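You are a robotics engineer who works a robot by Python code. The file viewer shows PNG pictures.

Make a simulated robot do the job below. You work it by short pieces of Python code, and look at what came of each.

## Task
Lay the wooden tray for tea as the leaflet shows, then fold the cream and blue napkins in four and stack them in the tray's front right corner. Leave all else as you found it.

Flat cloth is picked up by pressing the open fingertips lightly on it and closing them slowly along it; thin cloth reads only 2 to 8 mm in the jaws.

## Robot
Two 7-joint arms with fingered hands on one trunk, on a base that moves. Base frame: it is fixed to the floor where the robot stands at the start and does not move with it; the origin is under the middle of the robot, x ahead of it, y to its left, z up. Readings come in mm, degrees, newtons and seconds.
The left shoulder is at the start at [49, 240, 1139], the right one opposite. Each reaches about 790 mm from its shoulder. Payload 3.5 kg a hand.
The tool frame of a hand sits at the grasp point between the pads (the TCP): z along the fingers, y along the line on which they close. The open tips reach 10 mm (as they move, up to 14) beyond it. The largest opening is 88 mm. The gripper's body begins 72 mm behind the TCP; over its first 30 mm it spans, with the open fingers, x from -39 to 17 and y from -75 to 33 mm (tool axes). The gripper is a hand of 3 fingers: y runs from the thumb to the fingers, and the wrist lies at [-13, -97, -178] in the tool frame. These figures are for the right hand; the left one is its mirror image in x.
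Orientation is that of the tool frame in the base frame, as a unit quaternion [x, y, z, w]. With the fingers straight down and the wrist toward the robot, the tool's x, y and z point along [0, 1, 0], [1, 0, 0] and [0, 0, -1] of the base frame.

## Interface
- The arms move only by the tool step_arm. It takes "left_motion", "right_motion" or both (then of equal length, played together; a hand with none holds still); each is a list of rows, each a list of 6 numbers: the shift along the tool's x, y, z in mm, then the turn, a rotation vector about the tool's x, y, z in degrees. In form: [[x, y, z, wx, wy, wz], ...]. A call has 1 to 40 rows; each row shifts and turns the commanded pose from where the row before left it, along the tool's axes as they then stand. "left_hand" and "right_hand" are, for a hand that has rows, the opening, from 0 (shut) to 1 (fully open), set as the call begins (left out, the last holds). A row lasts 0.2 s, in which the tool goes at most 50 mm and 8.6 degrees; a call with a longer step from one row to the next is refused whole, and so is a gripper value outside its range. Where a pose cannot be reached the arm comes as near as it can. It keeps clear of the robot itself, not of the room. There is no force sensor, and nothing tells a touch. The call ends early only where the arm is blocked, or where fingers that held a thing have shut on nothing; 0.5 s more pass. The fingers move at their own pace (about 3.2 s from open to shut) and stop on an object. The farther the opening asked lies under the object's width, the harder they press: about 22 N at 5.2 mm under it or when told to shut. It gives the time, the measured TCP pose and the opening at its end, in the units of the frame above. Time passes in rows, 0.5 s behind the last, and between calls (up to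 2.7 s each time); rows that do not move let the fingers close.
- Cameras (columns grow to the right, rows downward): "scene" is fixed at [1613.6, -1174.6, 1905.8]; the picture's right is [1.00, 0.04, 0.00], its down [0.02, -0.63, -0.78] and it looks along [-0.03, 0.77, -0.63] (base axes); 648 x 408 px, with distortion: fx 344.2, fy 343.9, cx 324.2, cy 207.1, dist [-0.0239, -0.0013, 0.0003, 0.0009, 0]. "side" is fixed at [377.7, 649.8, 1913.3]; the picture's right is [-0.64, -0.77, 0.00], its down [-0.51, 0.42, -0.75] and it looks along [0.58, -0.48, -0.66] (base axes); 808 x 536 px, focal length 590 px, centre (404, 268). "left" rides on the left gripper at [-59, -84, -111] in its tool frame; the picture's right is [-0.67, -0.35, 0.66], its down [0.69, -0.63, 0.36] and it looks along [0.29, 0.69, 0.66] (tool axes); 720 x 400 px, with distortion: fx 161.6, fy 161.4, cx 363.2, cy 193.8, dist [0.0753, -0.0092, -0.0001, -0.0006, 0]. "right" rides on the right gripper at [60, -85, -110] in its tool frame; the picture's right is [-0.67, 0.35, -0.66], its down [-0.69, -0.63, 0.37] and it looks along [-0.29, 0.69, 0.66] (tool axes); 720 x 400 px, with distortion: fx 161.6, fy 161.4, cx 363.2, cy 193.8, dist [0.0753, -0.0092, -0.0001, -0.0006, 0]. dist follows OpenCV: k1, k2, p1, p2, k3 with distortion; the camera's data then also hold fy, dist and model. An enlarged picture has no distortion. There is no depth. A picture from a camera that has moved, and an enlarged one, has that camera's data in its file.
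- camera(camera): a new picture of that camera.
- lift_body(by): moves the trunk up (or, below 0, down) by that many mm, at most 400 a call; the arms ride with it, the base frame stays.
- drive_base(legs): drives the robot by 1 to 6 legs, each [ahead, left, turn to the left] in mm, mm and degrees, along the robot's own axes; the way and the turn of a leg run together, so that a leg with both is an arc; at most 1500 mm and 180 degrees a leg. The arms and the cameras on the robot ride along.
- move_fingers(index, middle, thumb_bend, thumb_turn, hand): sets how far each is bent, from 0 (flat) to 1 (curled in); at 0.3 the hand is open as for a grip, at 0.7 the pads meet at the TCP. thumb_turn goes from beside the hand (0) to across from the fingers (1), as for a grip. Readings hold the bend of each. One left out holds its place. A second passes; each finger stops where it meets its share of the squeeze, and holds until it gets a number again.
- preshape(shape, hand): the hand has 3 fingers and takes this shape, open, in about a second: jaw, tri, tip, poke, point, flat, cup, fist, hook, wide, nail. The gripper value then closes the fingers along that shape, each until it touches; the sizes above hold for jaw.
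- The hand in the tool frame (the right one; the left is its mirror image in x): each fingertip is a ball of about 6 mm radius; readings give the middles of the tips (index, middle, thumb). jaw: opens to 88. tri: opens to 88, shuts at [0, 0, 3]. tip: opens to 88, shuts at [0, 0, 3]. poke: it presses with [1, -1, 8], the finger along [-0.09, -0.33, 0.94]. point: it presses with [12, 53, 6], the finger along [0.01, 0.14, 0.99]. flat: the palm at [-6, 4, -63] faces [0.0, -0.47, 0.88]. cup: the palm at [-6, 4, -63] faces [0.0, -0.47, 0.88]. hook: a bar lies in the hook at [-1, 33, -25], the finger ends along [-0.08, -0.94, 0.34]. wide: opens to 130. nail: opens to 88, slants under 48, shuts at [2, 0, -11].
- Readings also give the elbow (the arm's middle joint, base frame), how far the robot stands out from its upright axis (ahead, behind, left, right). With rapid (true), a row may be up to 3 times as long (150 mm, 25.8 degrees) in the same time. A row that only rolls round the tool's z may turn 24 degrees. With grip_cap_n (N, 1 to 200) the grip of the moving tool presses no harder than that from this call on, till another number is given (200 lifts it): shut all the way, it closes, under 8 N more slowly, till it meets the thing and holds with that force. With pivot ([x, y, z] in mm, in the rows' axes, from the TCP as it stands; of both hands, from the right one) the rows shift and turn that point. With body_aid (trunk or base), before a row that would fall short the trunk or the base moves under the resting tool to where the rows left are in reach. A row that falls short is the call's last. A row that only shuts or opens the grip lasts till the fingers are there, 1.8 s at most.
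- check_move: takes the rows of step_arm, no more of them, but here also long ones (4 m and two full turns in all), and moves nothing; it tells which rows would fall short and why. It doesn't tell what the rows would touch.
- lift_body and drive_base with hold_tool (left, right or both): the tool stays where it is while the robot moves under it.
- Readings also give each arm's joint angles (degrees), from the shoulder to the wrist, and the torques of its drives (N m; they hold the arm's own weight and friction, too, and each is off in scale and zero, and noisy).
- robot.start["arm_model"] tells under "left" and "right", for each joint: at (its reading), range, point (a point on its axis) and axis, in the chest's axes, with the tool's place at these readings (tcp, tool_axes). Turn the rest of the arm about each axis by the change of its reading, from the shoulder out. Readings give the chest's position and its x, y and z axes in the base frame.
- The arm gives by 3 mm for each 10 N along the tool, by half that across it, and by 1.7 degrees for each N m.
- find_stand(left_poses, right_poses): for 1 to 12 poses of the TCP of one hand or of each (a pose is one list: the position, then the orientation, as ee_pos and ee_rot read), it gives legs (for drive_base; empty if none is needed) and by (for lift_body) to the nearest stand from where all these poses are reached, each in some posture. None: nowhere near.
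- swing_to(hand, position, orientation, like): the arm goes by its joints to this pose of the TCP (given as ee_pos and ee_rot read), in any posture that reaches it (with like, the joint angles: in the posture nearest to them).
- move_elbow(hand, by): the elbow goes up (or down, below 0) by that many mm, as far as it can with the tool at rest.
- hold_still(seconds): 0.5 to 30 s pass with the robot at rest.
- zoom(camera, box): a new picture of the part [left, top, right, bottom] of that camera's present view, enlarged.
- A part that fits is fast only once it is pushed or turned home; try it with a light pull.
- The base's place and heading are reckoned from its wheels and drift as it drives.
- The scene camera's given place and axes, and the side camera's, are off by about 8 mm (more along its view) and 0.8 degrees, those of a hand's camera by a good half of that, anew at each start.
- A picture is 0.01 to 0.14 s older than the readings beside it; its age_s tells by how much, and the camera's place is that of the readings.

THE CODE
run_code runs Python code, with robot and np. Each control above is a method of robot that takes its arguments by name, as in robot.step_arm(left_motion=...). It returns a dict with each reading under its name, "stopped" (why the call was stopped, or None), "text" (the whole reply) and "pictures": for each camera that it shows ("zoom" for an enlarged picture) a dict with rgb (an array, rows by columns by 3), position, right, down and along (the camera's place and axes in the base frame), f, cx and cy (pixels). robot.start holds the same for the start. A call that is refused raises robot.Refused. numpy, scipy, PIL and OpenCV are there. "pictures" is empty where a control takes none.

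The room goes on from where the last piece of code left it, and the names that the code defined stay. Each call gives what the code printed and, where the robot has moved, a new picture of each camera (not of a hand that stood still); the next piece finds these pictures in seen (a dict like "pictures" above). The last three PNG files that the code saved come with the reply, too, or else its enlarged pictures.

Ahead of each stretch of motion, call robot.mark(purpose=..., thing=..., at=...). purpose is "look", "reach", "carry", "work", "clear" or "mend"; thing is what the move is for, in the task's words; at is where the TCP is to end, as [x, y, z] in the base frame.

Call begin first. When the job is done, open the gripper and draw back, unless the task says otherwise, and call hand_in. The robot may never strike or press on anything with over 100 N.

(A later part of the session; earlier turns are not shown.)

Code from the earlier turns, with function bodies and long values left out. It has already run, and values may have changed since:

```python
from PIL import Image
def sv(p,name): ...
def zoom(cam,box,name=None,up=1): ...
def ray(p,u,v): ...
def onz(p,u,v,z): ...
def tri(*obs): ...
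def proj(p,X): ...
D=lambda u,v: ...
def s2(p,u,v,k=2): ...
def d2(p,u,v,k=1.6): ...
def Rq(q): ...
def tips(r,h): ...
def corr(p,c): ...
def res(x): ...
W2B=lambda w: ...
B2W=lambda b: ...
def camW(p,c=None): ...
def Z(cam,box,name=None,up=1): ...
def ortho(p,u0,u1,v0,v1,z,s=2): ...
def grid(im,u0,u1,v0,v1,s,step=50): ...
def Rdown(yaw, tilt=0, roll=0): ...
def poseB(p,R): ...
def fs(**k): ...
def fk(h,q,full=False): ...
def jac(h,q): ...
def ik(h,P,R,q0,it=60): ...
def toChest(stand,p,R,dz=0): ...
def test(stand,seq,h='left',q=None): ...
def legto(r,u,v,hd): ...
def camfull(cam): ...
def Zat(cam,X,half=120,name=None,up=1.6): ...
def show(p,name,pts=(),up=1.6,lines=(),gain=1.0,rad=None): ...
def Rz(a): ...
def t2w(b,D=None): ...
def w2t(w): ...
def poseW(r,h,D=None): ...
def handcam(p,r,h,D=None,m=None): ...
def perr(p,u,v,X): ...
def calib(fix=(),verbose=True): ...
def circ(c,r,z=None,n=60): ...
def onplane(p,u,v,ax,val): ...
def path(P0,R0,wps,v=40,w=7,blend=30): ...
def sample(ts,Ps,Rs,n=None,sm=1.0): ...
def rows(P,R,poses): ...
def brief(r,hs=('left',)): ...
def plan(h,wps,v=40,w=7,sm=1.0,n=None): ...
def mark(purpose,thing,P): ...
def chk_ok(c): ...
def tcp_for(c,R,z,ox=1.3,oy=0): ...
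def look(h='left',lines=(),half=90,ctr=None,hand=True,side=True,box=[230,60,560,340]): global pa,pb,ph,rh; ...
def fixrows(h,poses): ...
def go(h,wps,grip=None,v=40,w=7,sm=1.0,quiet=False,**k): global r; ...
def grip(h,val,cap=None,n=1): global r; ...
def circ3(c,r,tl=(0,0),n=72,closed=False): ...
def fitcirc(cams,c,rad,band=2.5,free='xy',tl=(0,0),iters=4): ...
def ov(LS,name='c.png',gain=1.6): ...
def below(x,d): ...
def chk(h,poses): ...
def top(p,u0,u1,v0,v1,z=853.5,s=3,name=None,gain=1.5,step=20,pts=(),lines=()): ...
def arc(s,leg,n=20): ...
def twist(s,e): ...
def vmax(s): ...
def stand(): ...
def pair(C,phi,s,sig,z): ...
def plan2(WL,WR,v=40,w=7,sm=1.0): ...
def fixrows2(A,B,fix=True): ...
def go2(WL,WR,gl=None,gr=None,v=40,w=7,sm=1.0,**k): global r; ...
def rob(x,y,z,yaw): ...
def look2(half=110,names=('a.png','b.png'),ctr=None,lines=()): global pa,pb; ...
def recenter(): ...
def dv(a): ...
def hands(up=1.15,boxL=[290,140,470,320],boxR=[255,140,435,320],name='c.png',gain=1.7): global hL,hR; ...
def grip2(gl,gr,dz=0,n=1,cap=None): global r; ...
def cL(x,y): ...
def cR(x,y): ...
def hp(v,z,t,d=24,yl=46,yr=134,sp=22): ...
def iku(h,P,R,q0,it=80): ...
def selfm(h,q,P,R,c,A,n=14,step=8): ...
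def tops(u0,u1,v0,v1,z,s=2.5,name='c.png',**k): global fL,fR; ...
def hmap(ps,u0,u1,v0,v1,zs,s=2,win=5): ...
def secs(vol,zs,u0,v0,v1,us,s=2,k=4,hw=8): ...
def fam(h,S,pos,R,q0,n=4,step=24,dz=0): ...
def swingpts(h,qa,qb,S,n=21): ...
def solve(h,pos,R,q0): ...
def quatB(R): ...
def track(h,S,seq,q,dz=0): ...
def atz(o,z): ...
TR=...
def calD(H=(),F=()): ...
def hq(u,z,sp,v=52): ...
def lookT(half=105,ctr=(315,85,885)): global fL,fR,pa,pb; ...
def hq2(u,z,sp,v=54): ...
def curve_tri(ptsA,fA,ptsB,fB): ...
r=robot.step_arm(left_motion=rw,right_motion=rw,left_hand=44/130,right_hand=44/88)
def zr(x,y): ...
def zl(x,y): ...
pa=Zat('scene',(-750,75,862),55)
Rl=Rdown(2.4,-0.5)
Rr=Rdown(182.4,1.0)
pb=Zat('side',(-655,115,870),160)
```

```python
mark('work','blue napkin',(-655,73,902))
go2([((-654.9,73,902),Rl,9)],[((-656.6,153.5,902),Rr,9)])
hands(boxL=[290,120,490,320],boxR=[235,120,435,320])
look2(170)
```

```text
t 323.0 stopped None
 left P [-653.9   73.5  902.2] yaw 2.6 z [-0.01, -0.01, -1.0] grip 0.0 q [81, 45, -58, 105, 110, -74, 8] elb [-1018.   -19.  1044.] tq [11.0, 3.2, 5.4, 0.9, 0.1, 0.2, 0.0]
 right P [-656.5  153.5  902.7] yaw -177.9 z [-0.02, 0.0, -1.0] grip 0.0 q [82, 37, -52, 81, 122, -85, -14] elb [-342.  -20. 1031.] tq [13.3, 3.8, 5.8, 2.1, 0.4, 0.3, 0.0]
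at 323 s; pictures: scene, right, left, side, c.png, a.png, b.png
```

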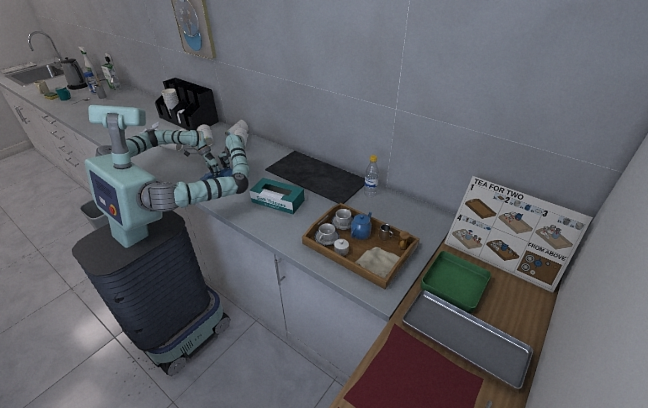

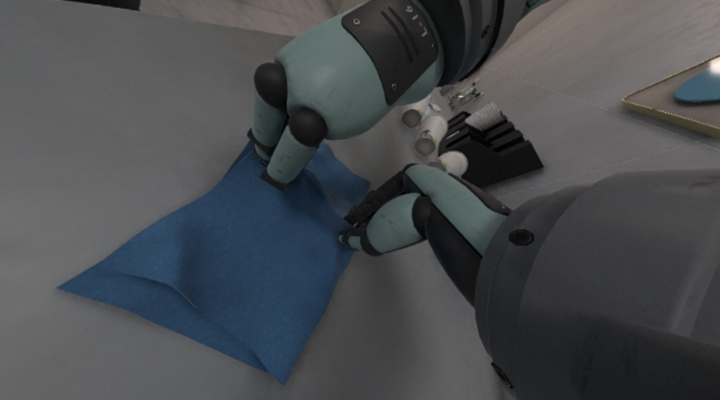

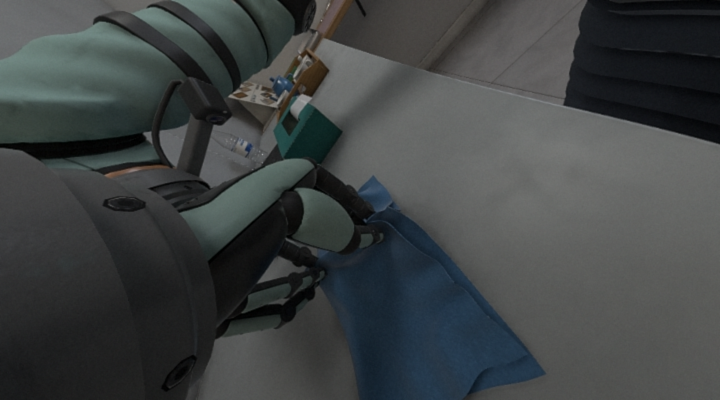

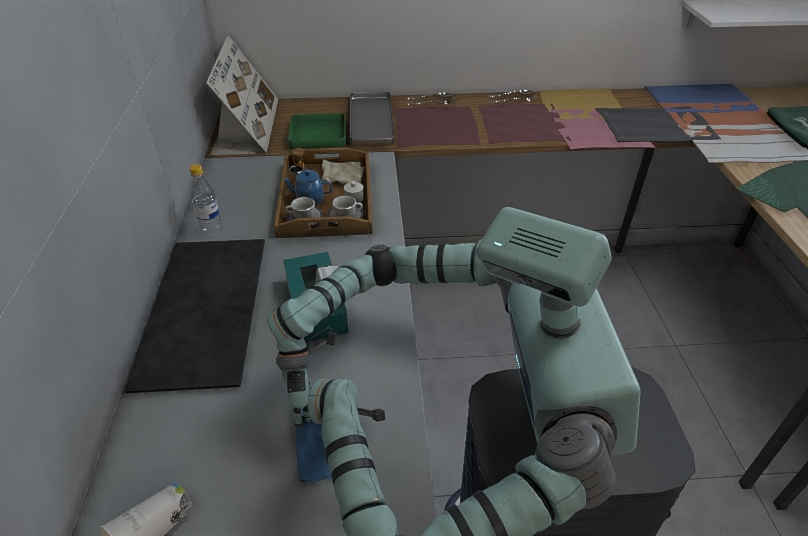

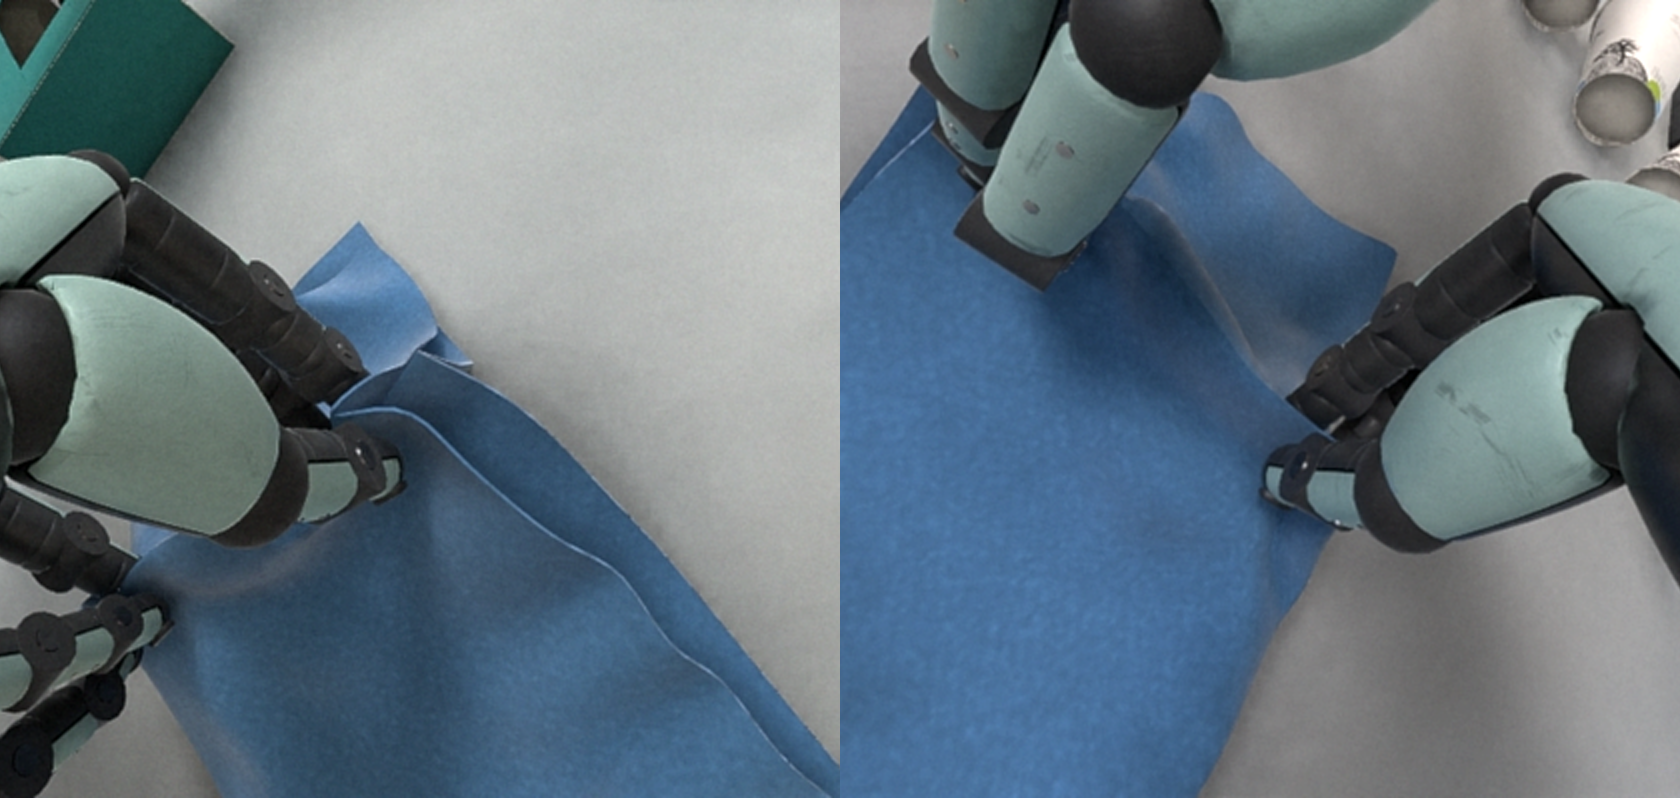

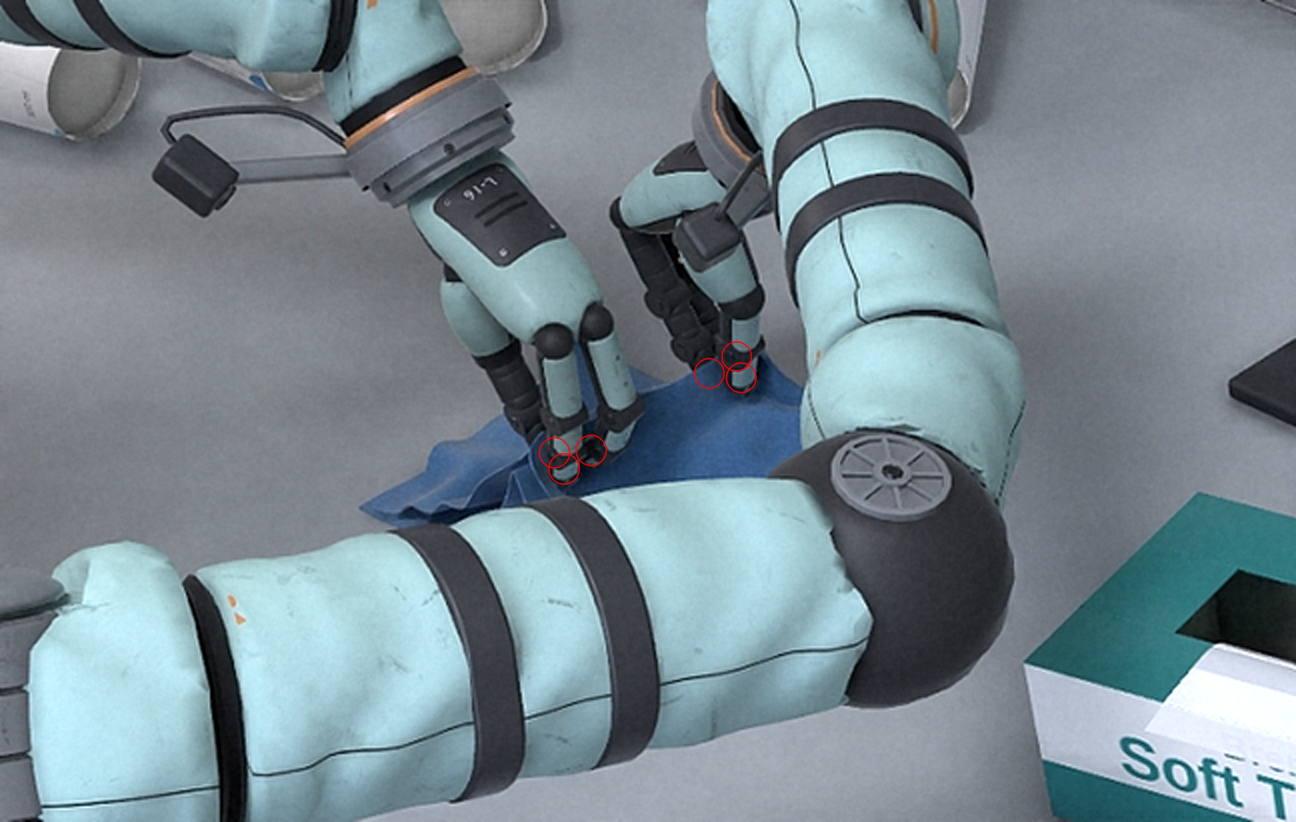

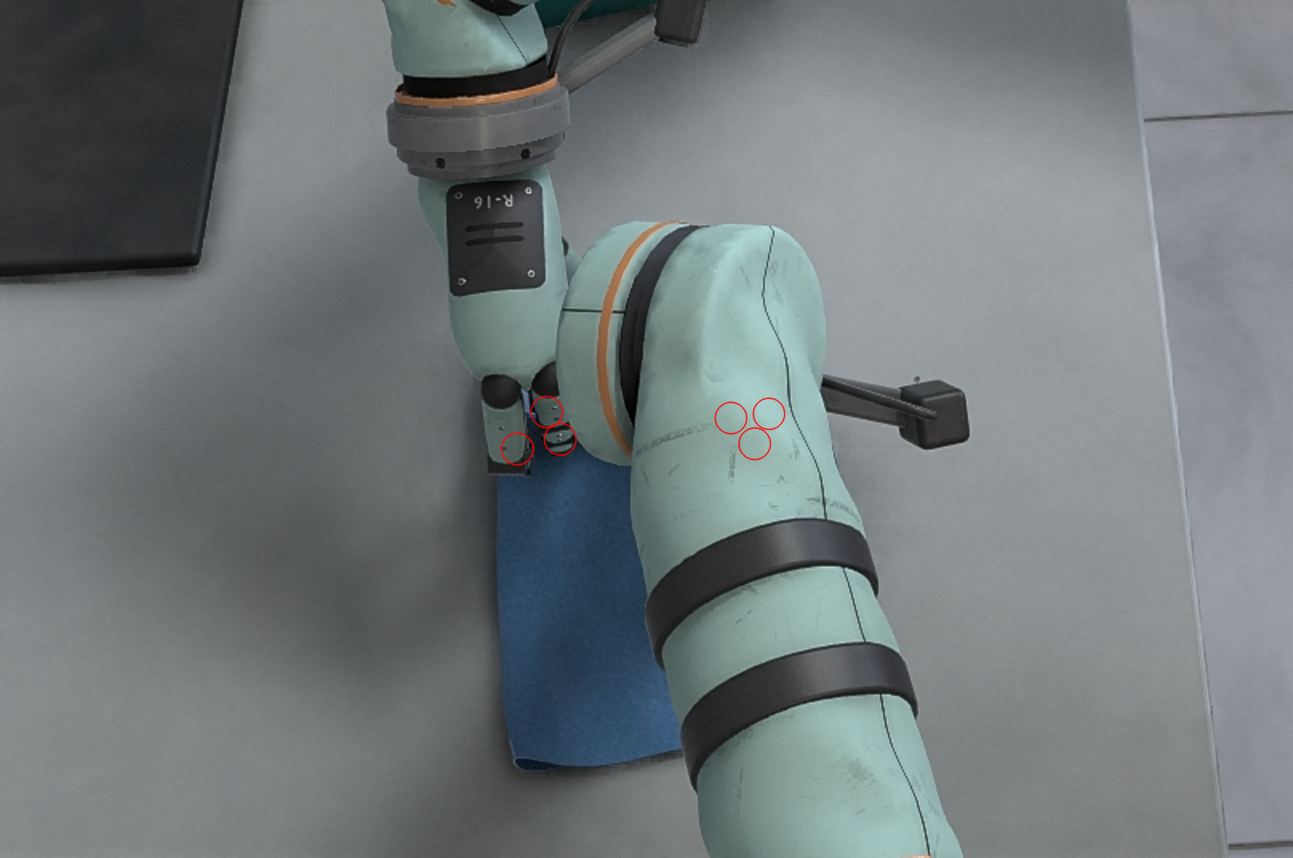

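```python
mark('work','blue napkin',(-655,73,1115))
Rl=Rdown(0.8); Rr=Rdown(180.8)
go2([((-655,73.3,965),Rl,20)],[((-656,153.5,965),Rr,20)])
r=robot.lift_body(by=150); brief(r,('left','right'))
hands(boxL=[290,120,490,320],boxR=[235,120,435,320])
look2(150,ctr=(-655,113,1050))
```

```text
t 324.6 stopped None
 left P [-654.5   73.1  966.1] yaw 0.5 z [-0.0, 0.0, -1.0] grip 0.0 q [89, 47, -56, 105, 120, -79, 9] elb [-1015.   -13.  1083.] tq [11.8, 3.0, 5.2, 0.3, 0.1, 0.1, -0.0]
 right P [-656.5  153.4  965.8] yaw -178.8 z [-0.0, 0.0, -1.0] grip 0.0 q [89, 39, -52, 81, 127, -89, -8] elb [-345.  -13. 1071.] tq [13.4, 3.5, 5.8, 0.8, 0.3, 0.3, -0.0]
t 327.1 stopped None
 left P [-653.9   74.4 1114.2] yaw 0.5 z [-0.0, -0.0, -1.0] grip 0.0 q [80, 39, -57, 90, 123, -80, -2] elb [-995.  -58. 1238.] tq [12.6, 3.6, 5.5, 0.8, 0.1, 0.2, 0.1]
 right P [-655.8  154.5 1114.5] yaw -178.8 z [0.0, 0.0, -1.0] grip 0.0 q [80, 26, -45, 62, 125, -98, -16] elb [-390.  -57. 1222.] tq [14.4, 3.7, 4.6, 2.7, 0.4, 0.3, 0.0]
at 328 s; pictures: scene, right, left, side, c.png, a.png, b.png
```

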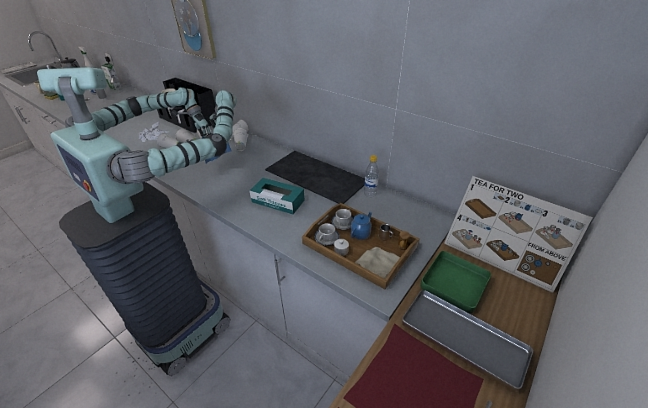

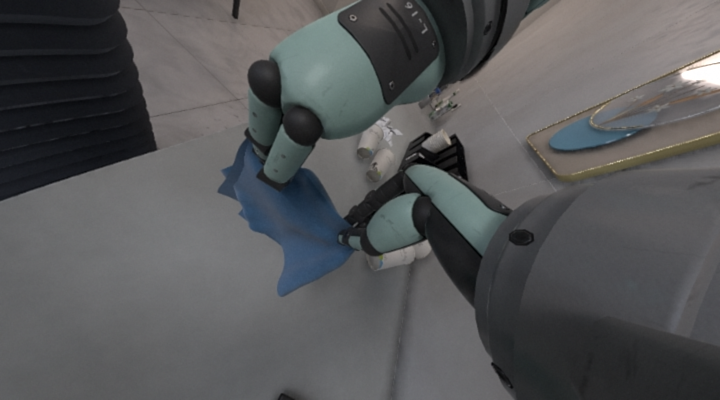

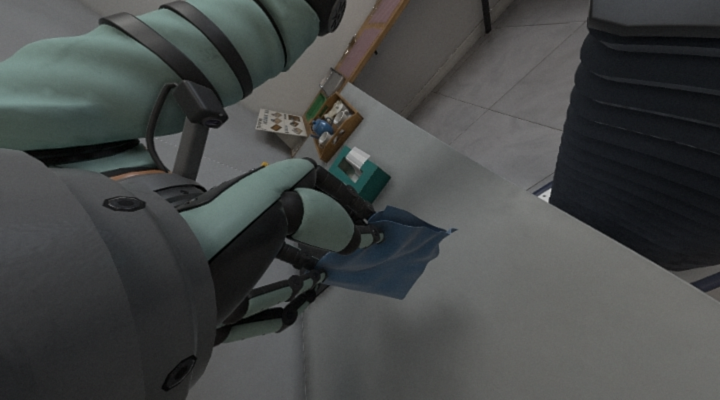

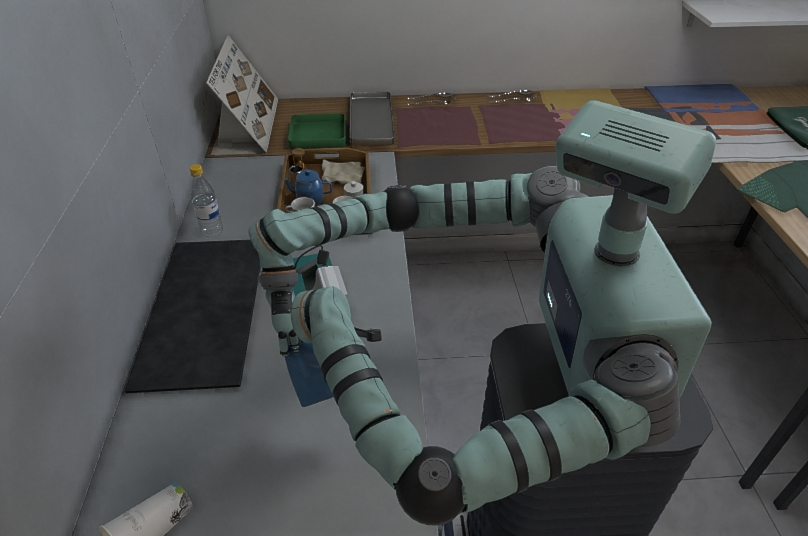

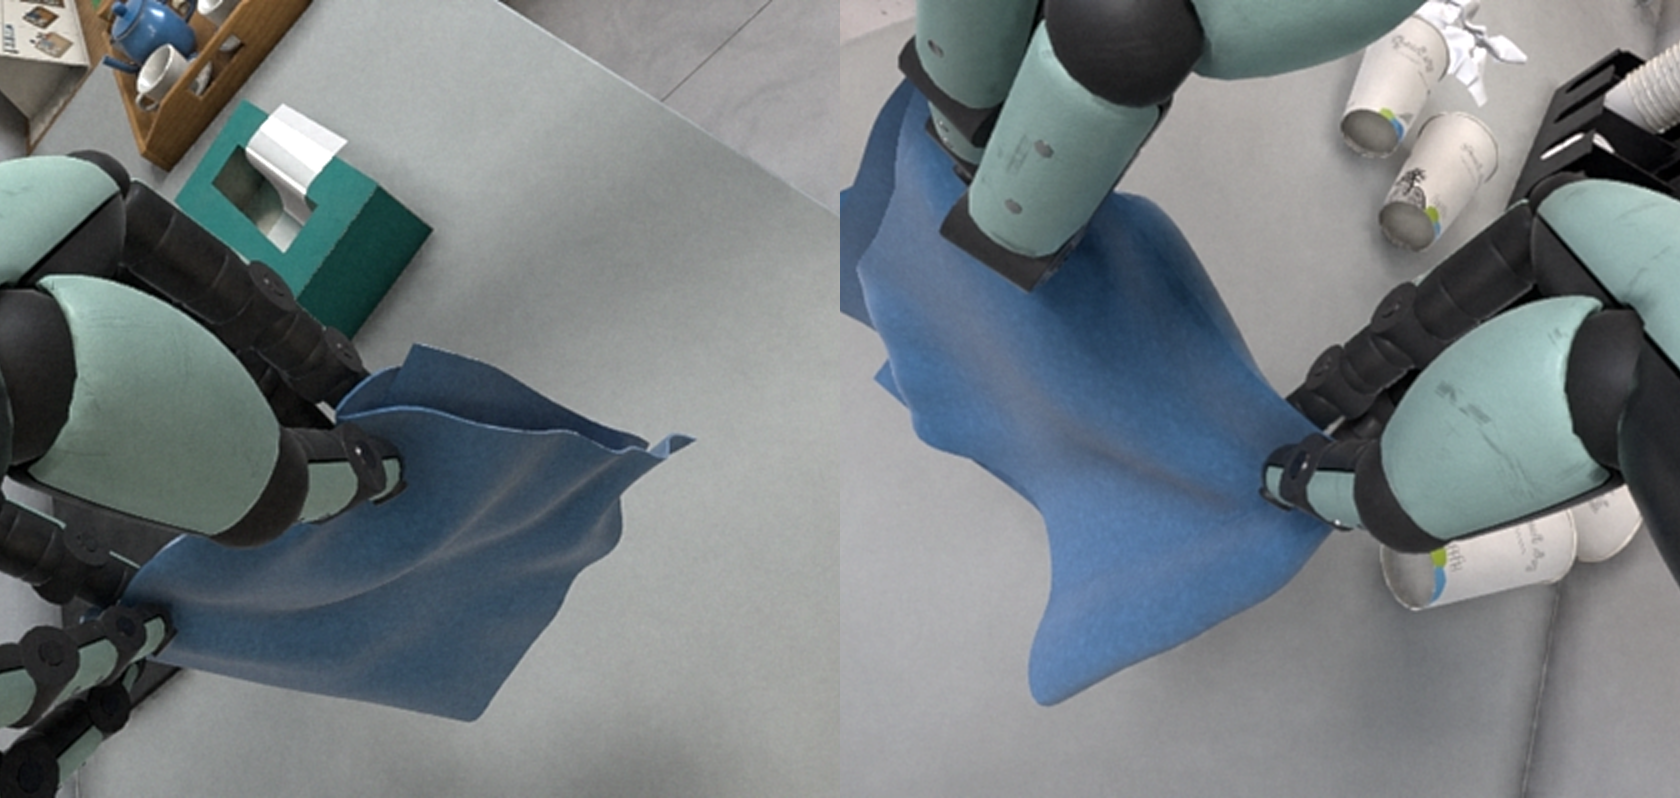

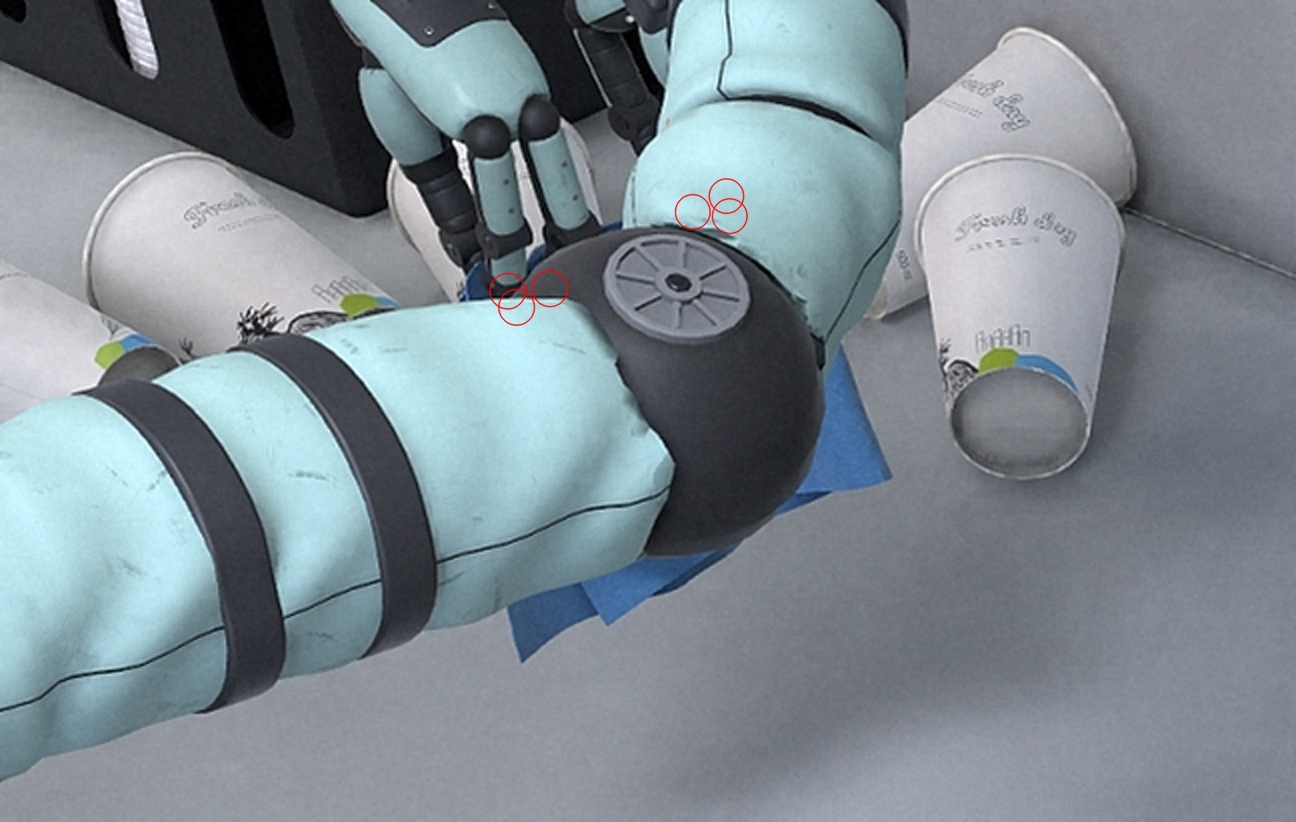

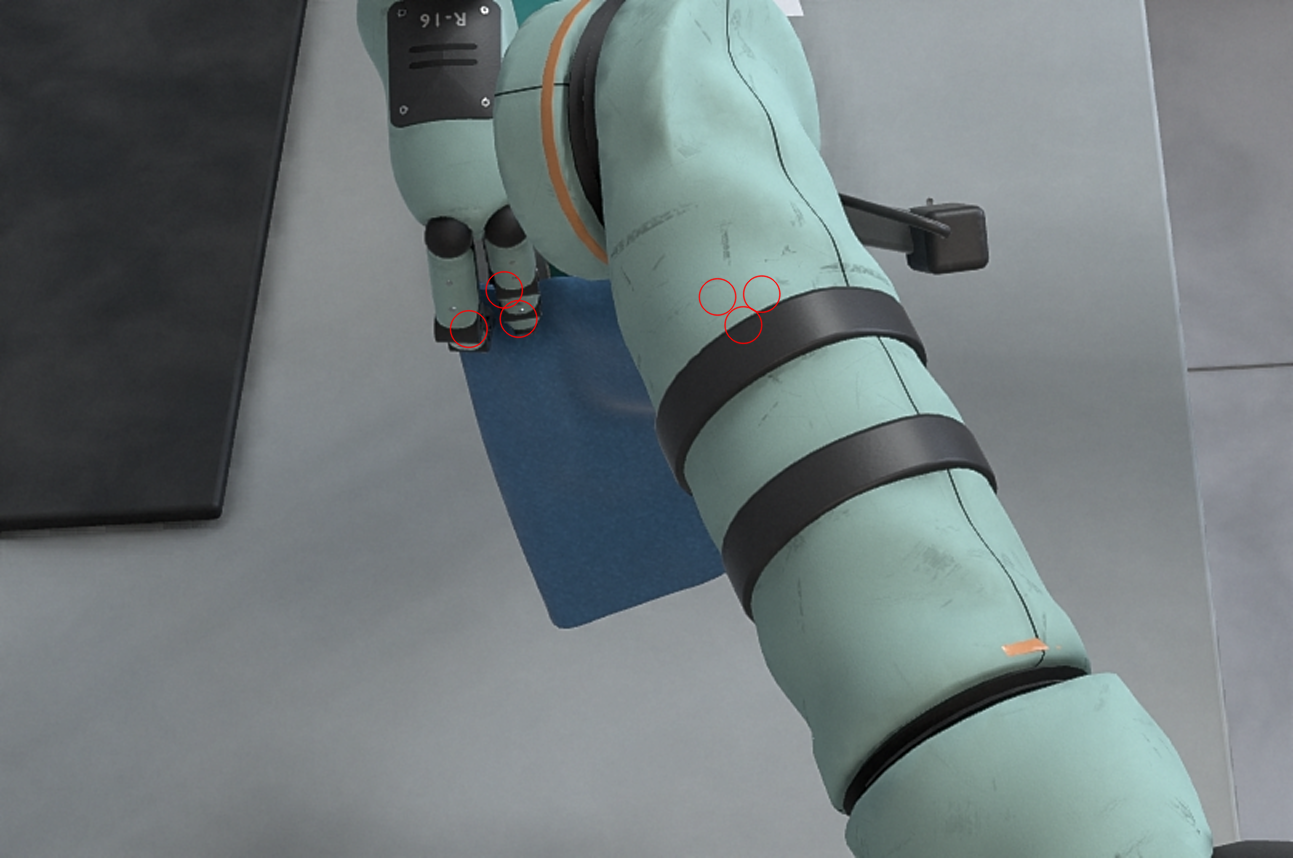

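```python
print(tri(s2(pa,522,661),cL(695,438)))
print(tri(d2(pb,562,628),cL(478,720)))
print(tri(s2(pa,890,478),cR(1040,705)))
pt=Zat('scene',(-280,130,930),130); pu=Zat('side',(-280,130,930),130)
show(pt,'a.png',(),2,(),1.5); show(pu,'b.png',(),1.6,(),1.5)
print(stand(), twist(stand(),(222,-432,87)))
```

```text
(array([-653.5,   33.3,  986.8]), [5.1, 5.1])
(array([-686.2,  146.9,  982.3]), [0.6, 0.6])
(array([-599.6,  165.7, 1018.2]), [0.5, 0.5])
(np.float64(-668.6202883837523), np.float64(-395.4233869588153), np.float64(88.94471430670073)) [-5.0423315516090375, -891.3995762232305, -1.9447143067007318]
at 328 s; pictures: a.png, b.png
```

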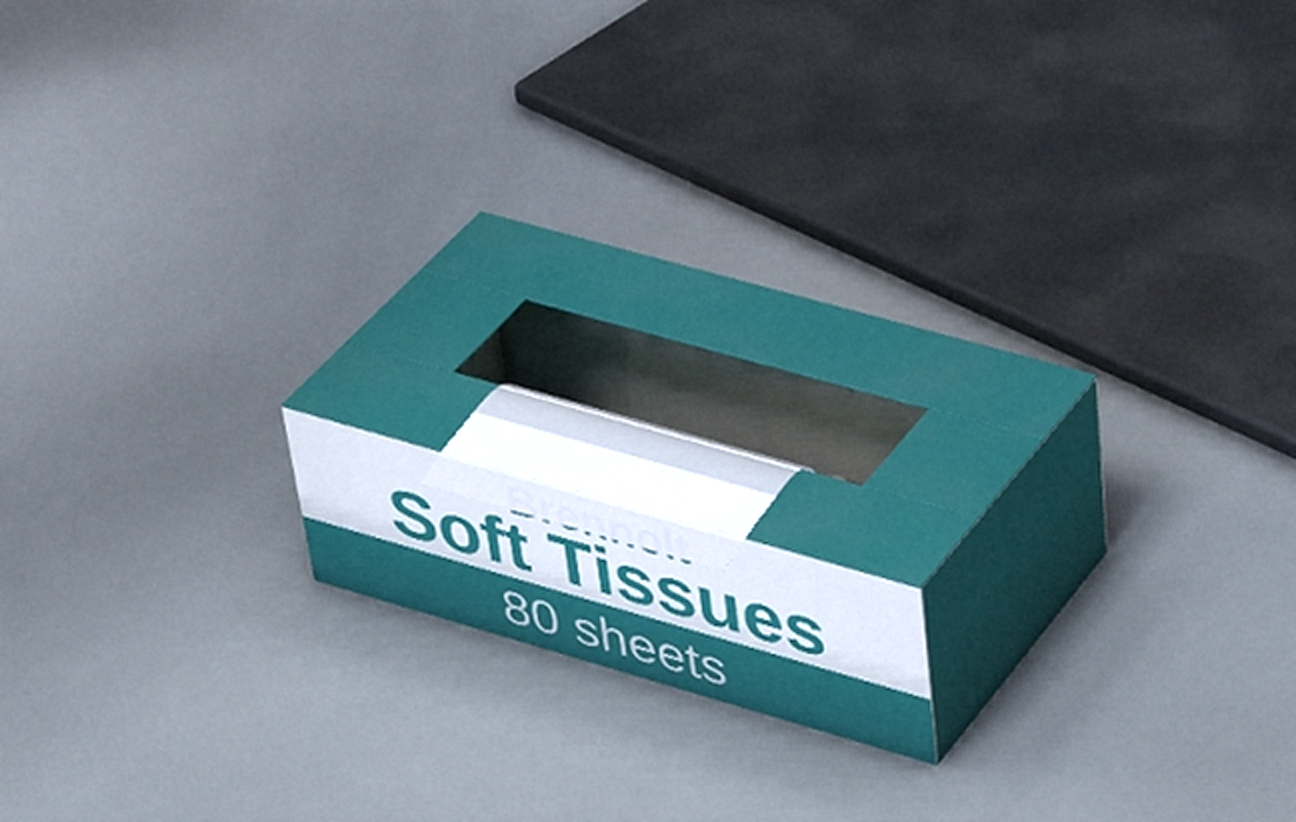

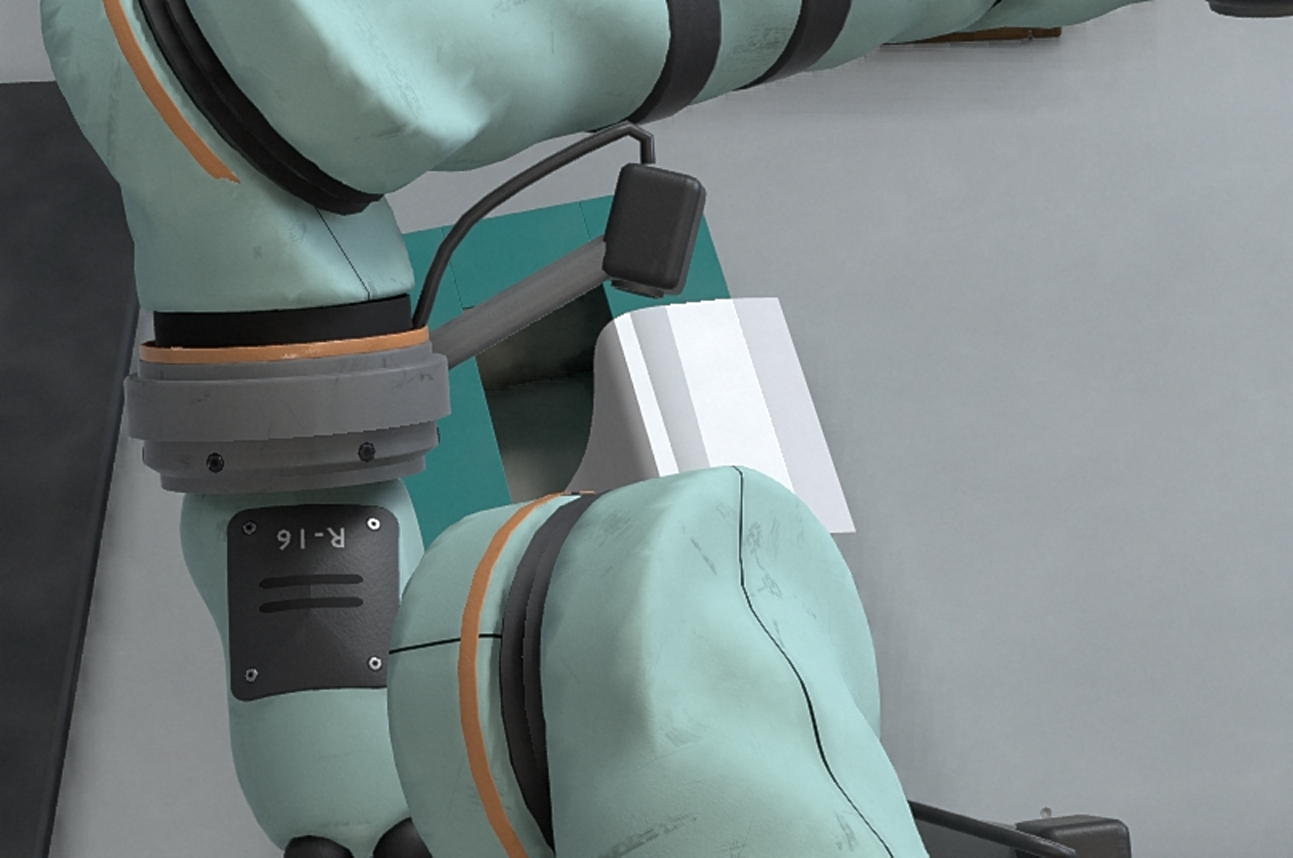

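```python
mark('carry','blue napkin',(255,38,1114))
r=robot.drive_base(legs=[twist(stand(),(222,-432,87))]); recenter(); brief(r,('left','right')); print(stand())
look2(170,ctr=(290,100,1010))
rawL=zoom('left',[230,80,530,380]); rawR=zoom('right',[170,80,470,380])
hL=handcam(rawL,r,'left'); hR=handcam(rawR,r,'right')
LM=[(398,0,897),(350,228,934),(164,52,925),(171,186,970),(0,0,897)]
a=show(hL,None,LM,2,TR,1.7,4)[:,300:1140]; b=show(hR,None,LM,2,TR,1.7,4)[:,300:1140]
Image.fromarray(np.hstack([a,b])).save('c.png')
```

```text
t 332.7 stopped None
 left P [ 221.    41.  1115.8] yaw -0.8 z [-0.0, 0.0, -1.0] grip 0.0 q [80, 40, -57, 91, 123, -80, -2] elb [-124.  -82. 1239.] tq [12.3, 3.2, 5.3, 0.7, 0.1, 0.1, 0.0]
 right P [ 221.1  121.3 1115.9] yaw 179.9 z [-0.0, -0.0, -1.0] grip 0.0 q [80, 26, -45, 62, 125, -98, -16] elb [ 482.  -94. 1222.] tq [14.1, 3.6, 4.8, 2.3, 0.4, 0.3, -0.0]
(np.float64(197.4896177043065), np.float64(-427.7015618783175), np.float64(87.44471430670073))
at 334 s; pictures: scene, right, left, side, a.png, b.png, c.png
```

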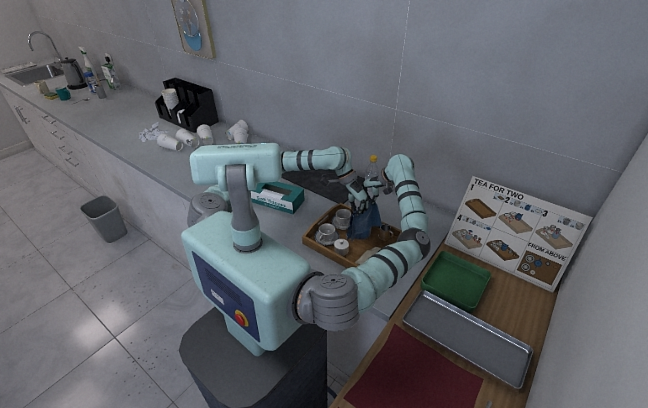

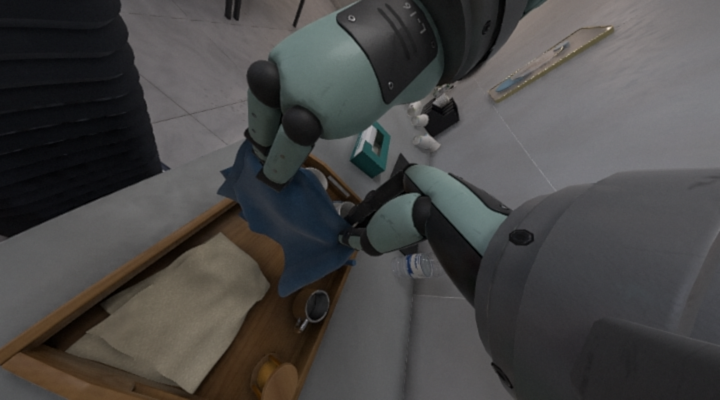

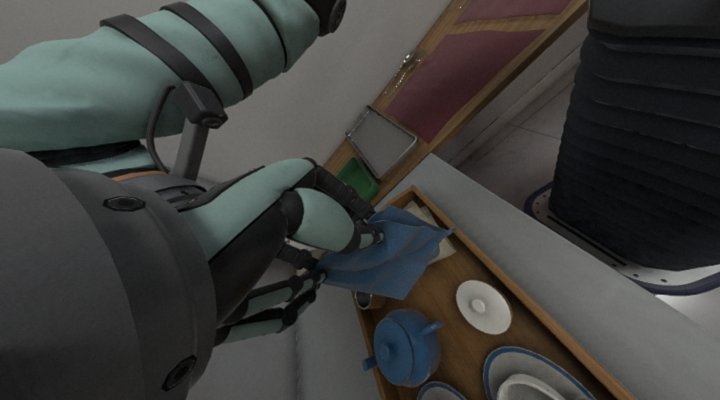

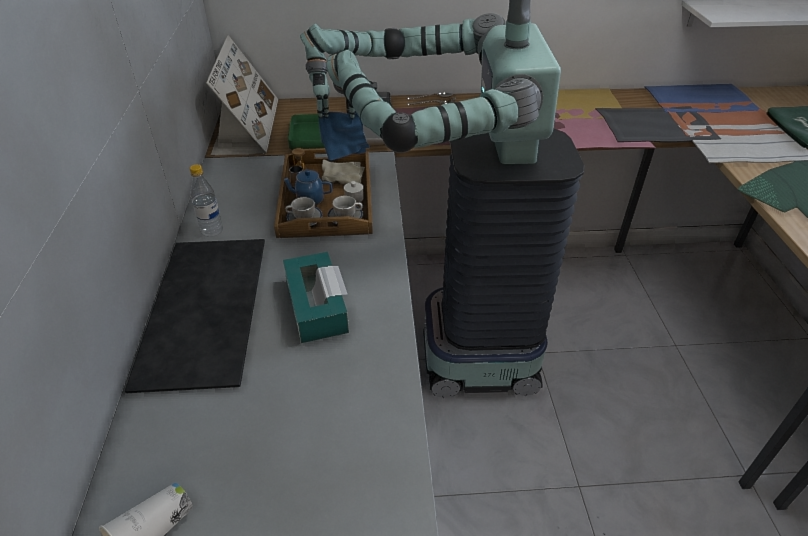

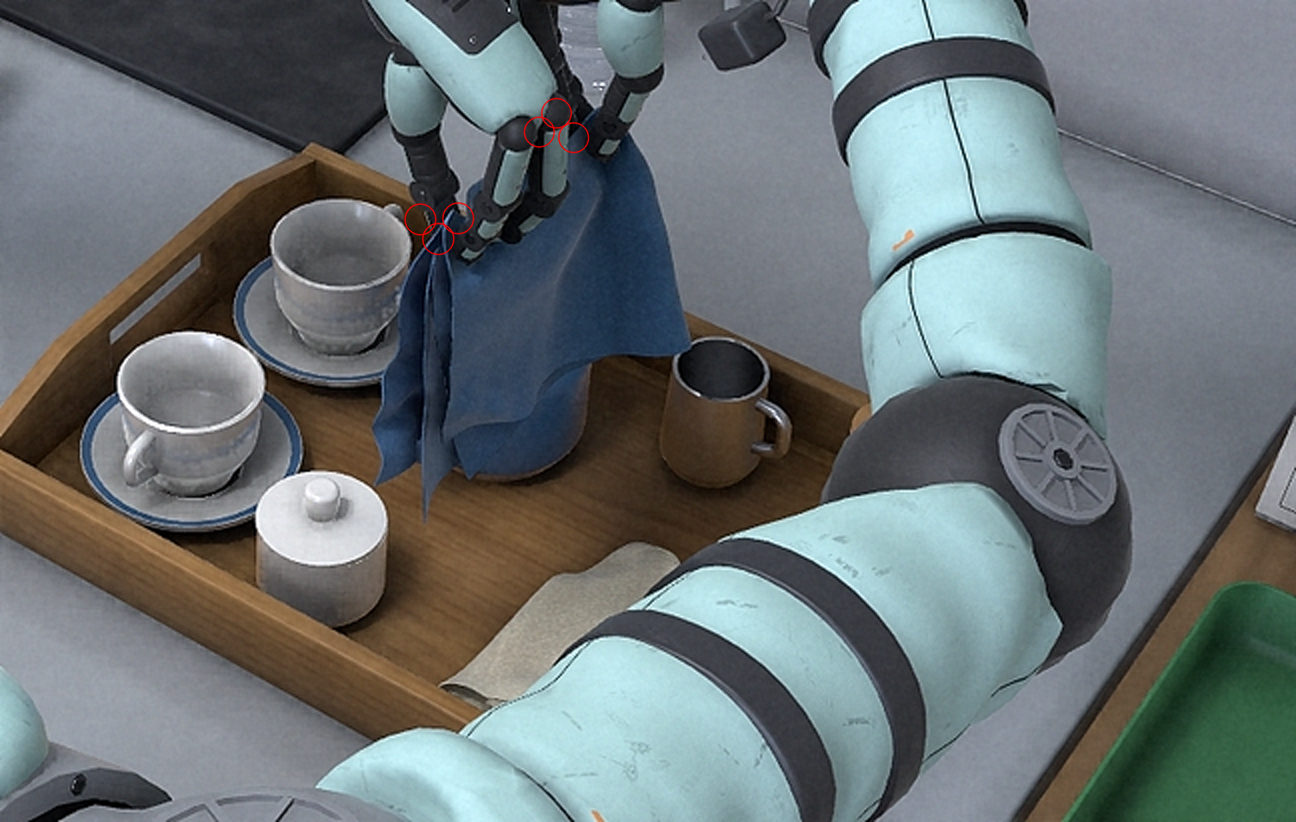

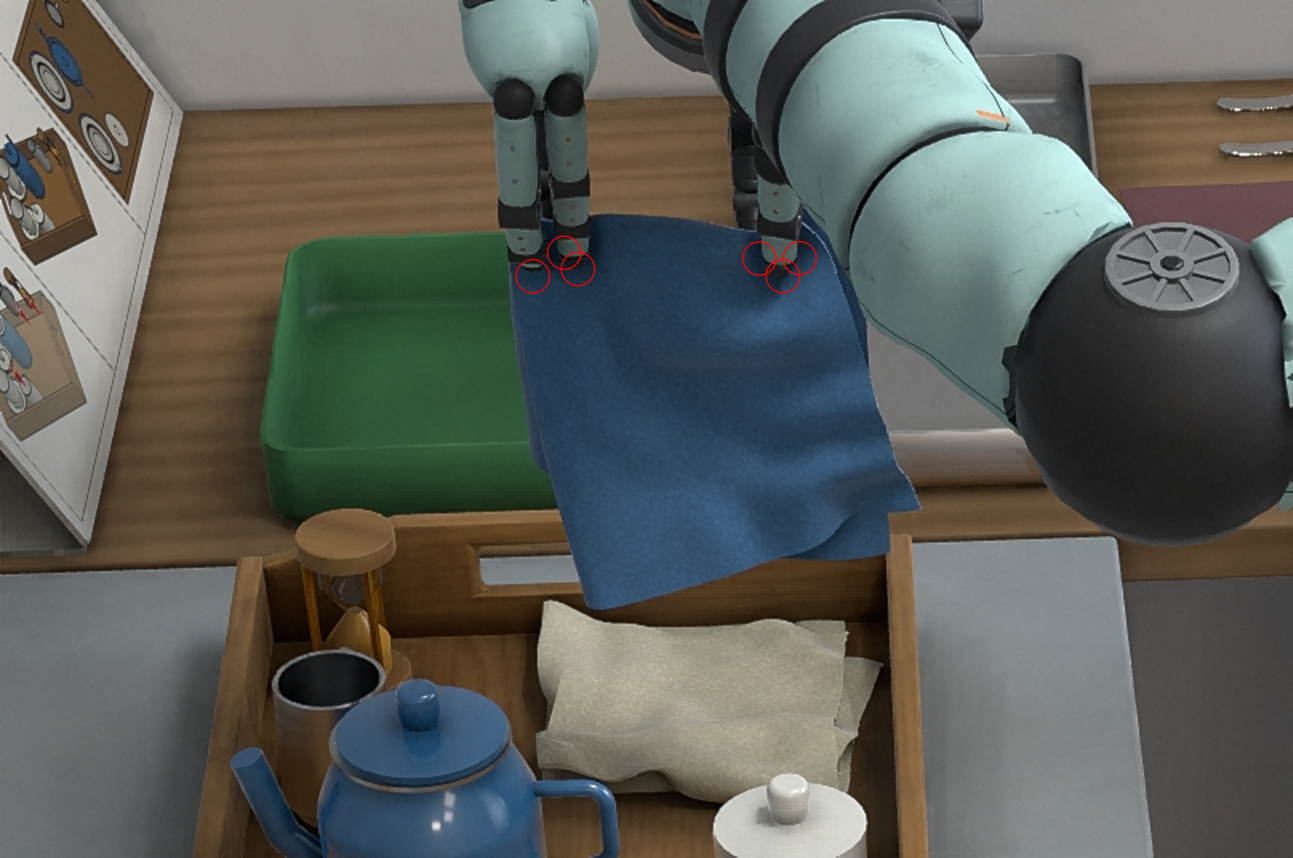

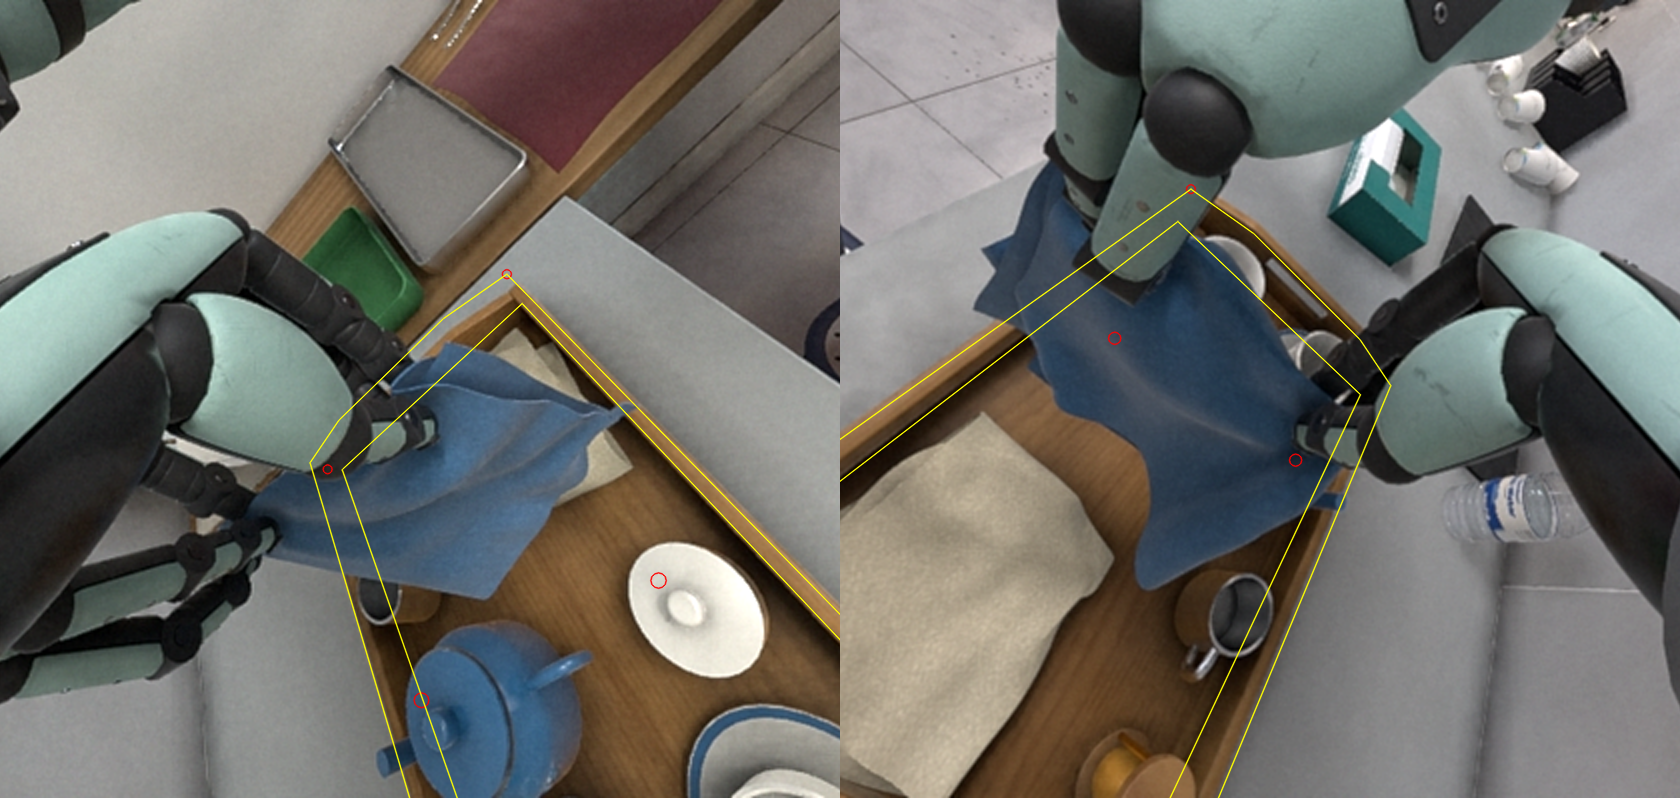

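```python
rawR2=zoom('right',[0,200,340,400]); hR2=handcam(rawR2,r,'right')
show(hR2,'a.png',LM,2,TR,1.9,4)
rawL2=zoom('left',[360,160,560,400]); hL2=handcam(rawL2,r,'left')
show(hL2,'b.png',LM,2,TR,1.9,4)
print(hR2['rgb'].shape,hL2['rgb'].shape)
```

```text
(399, 720, 3) (399, 720, 3)
at 334 s; pictures: a.png, b.png
```

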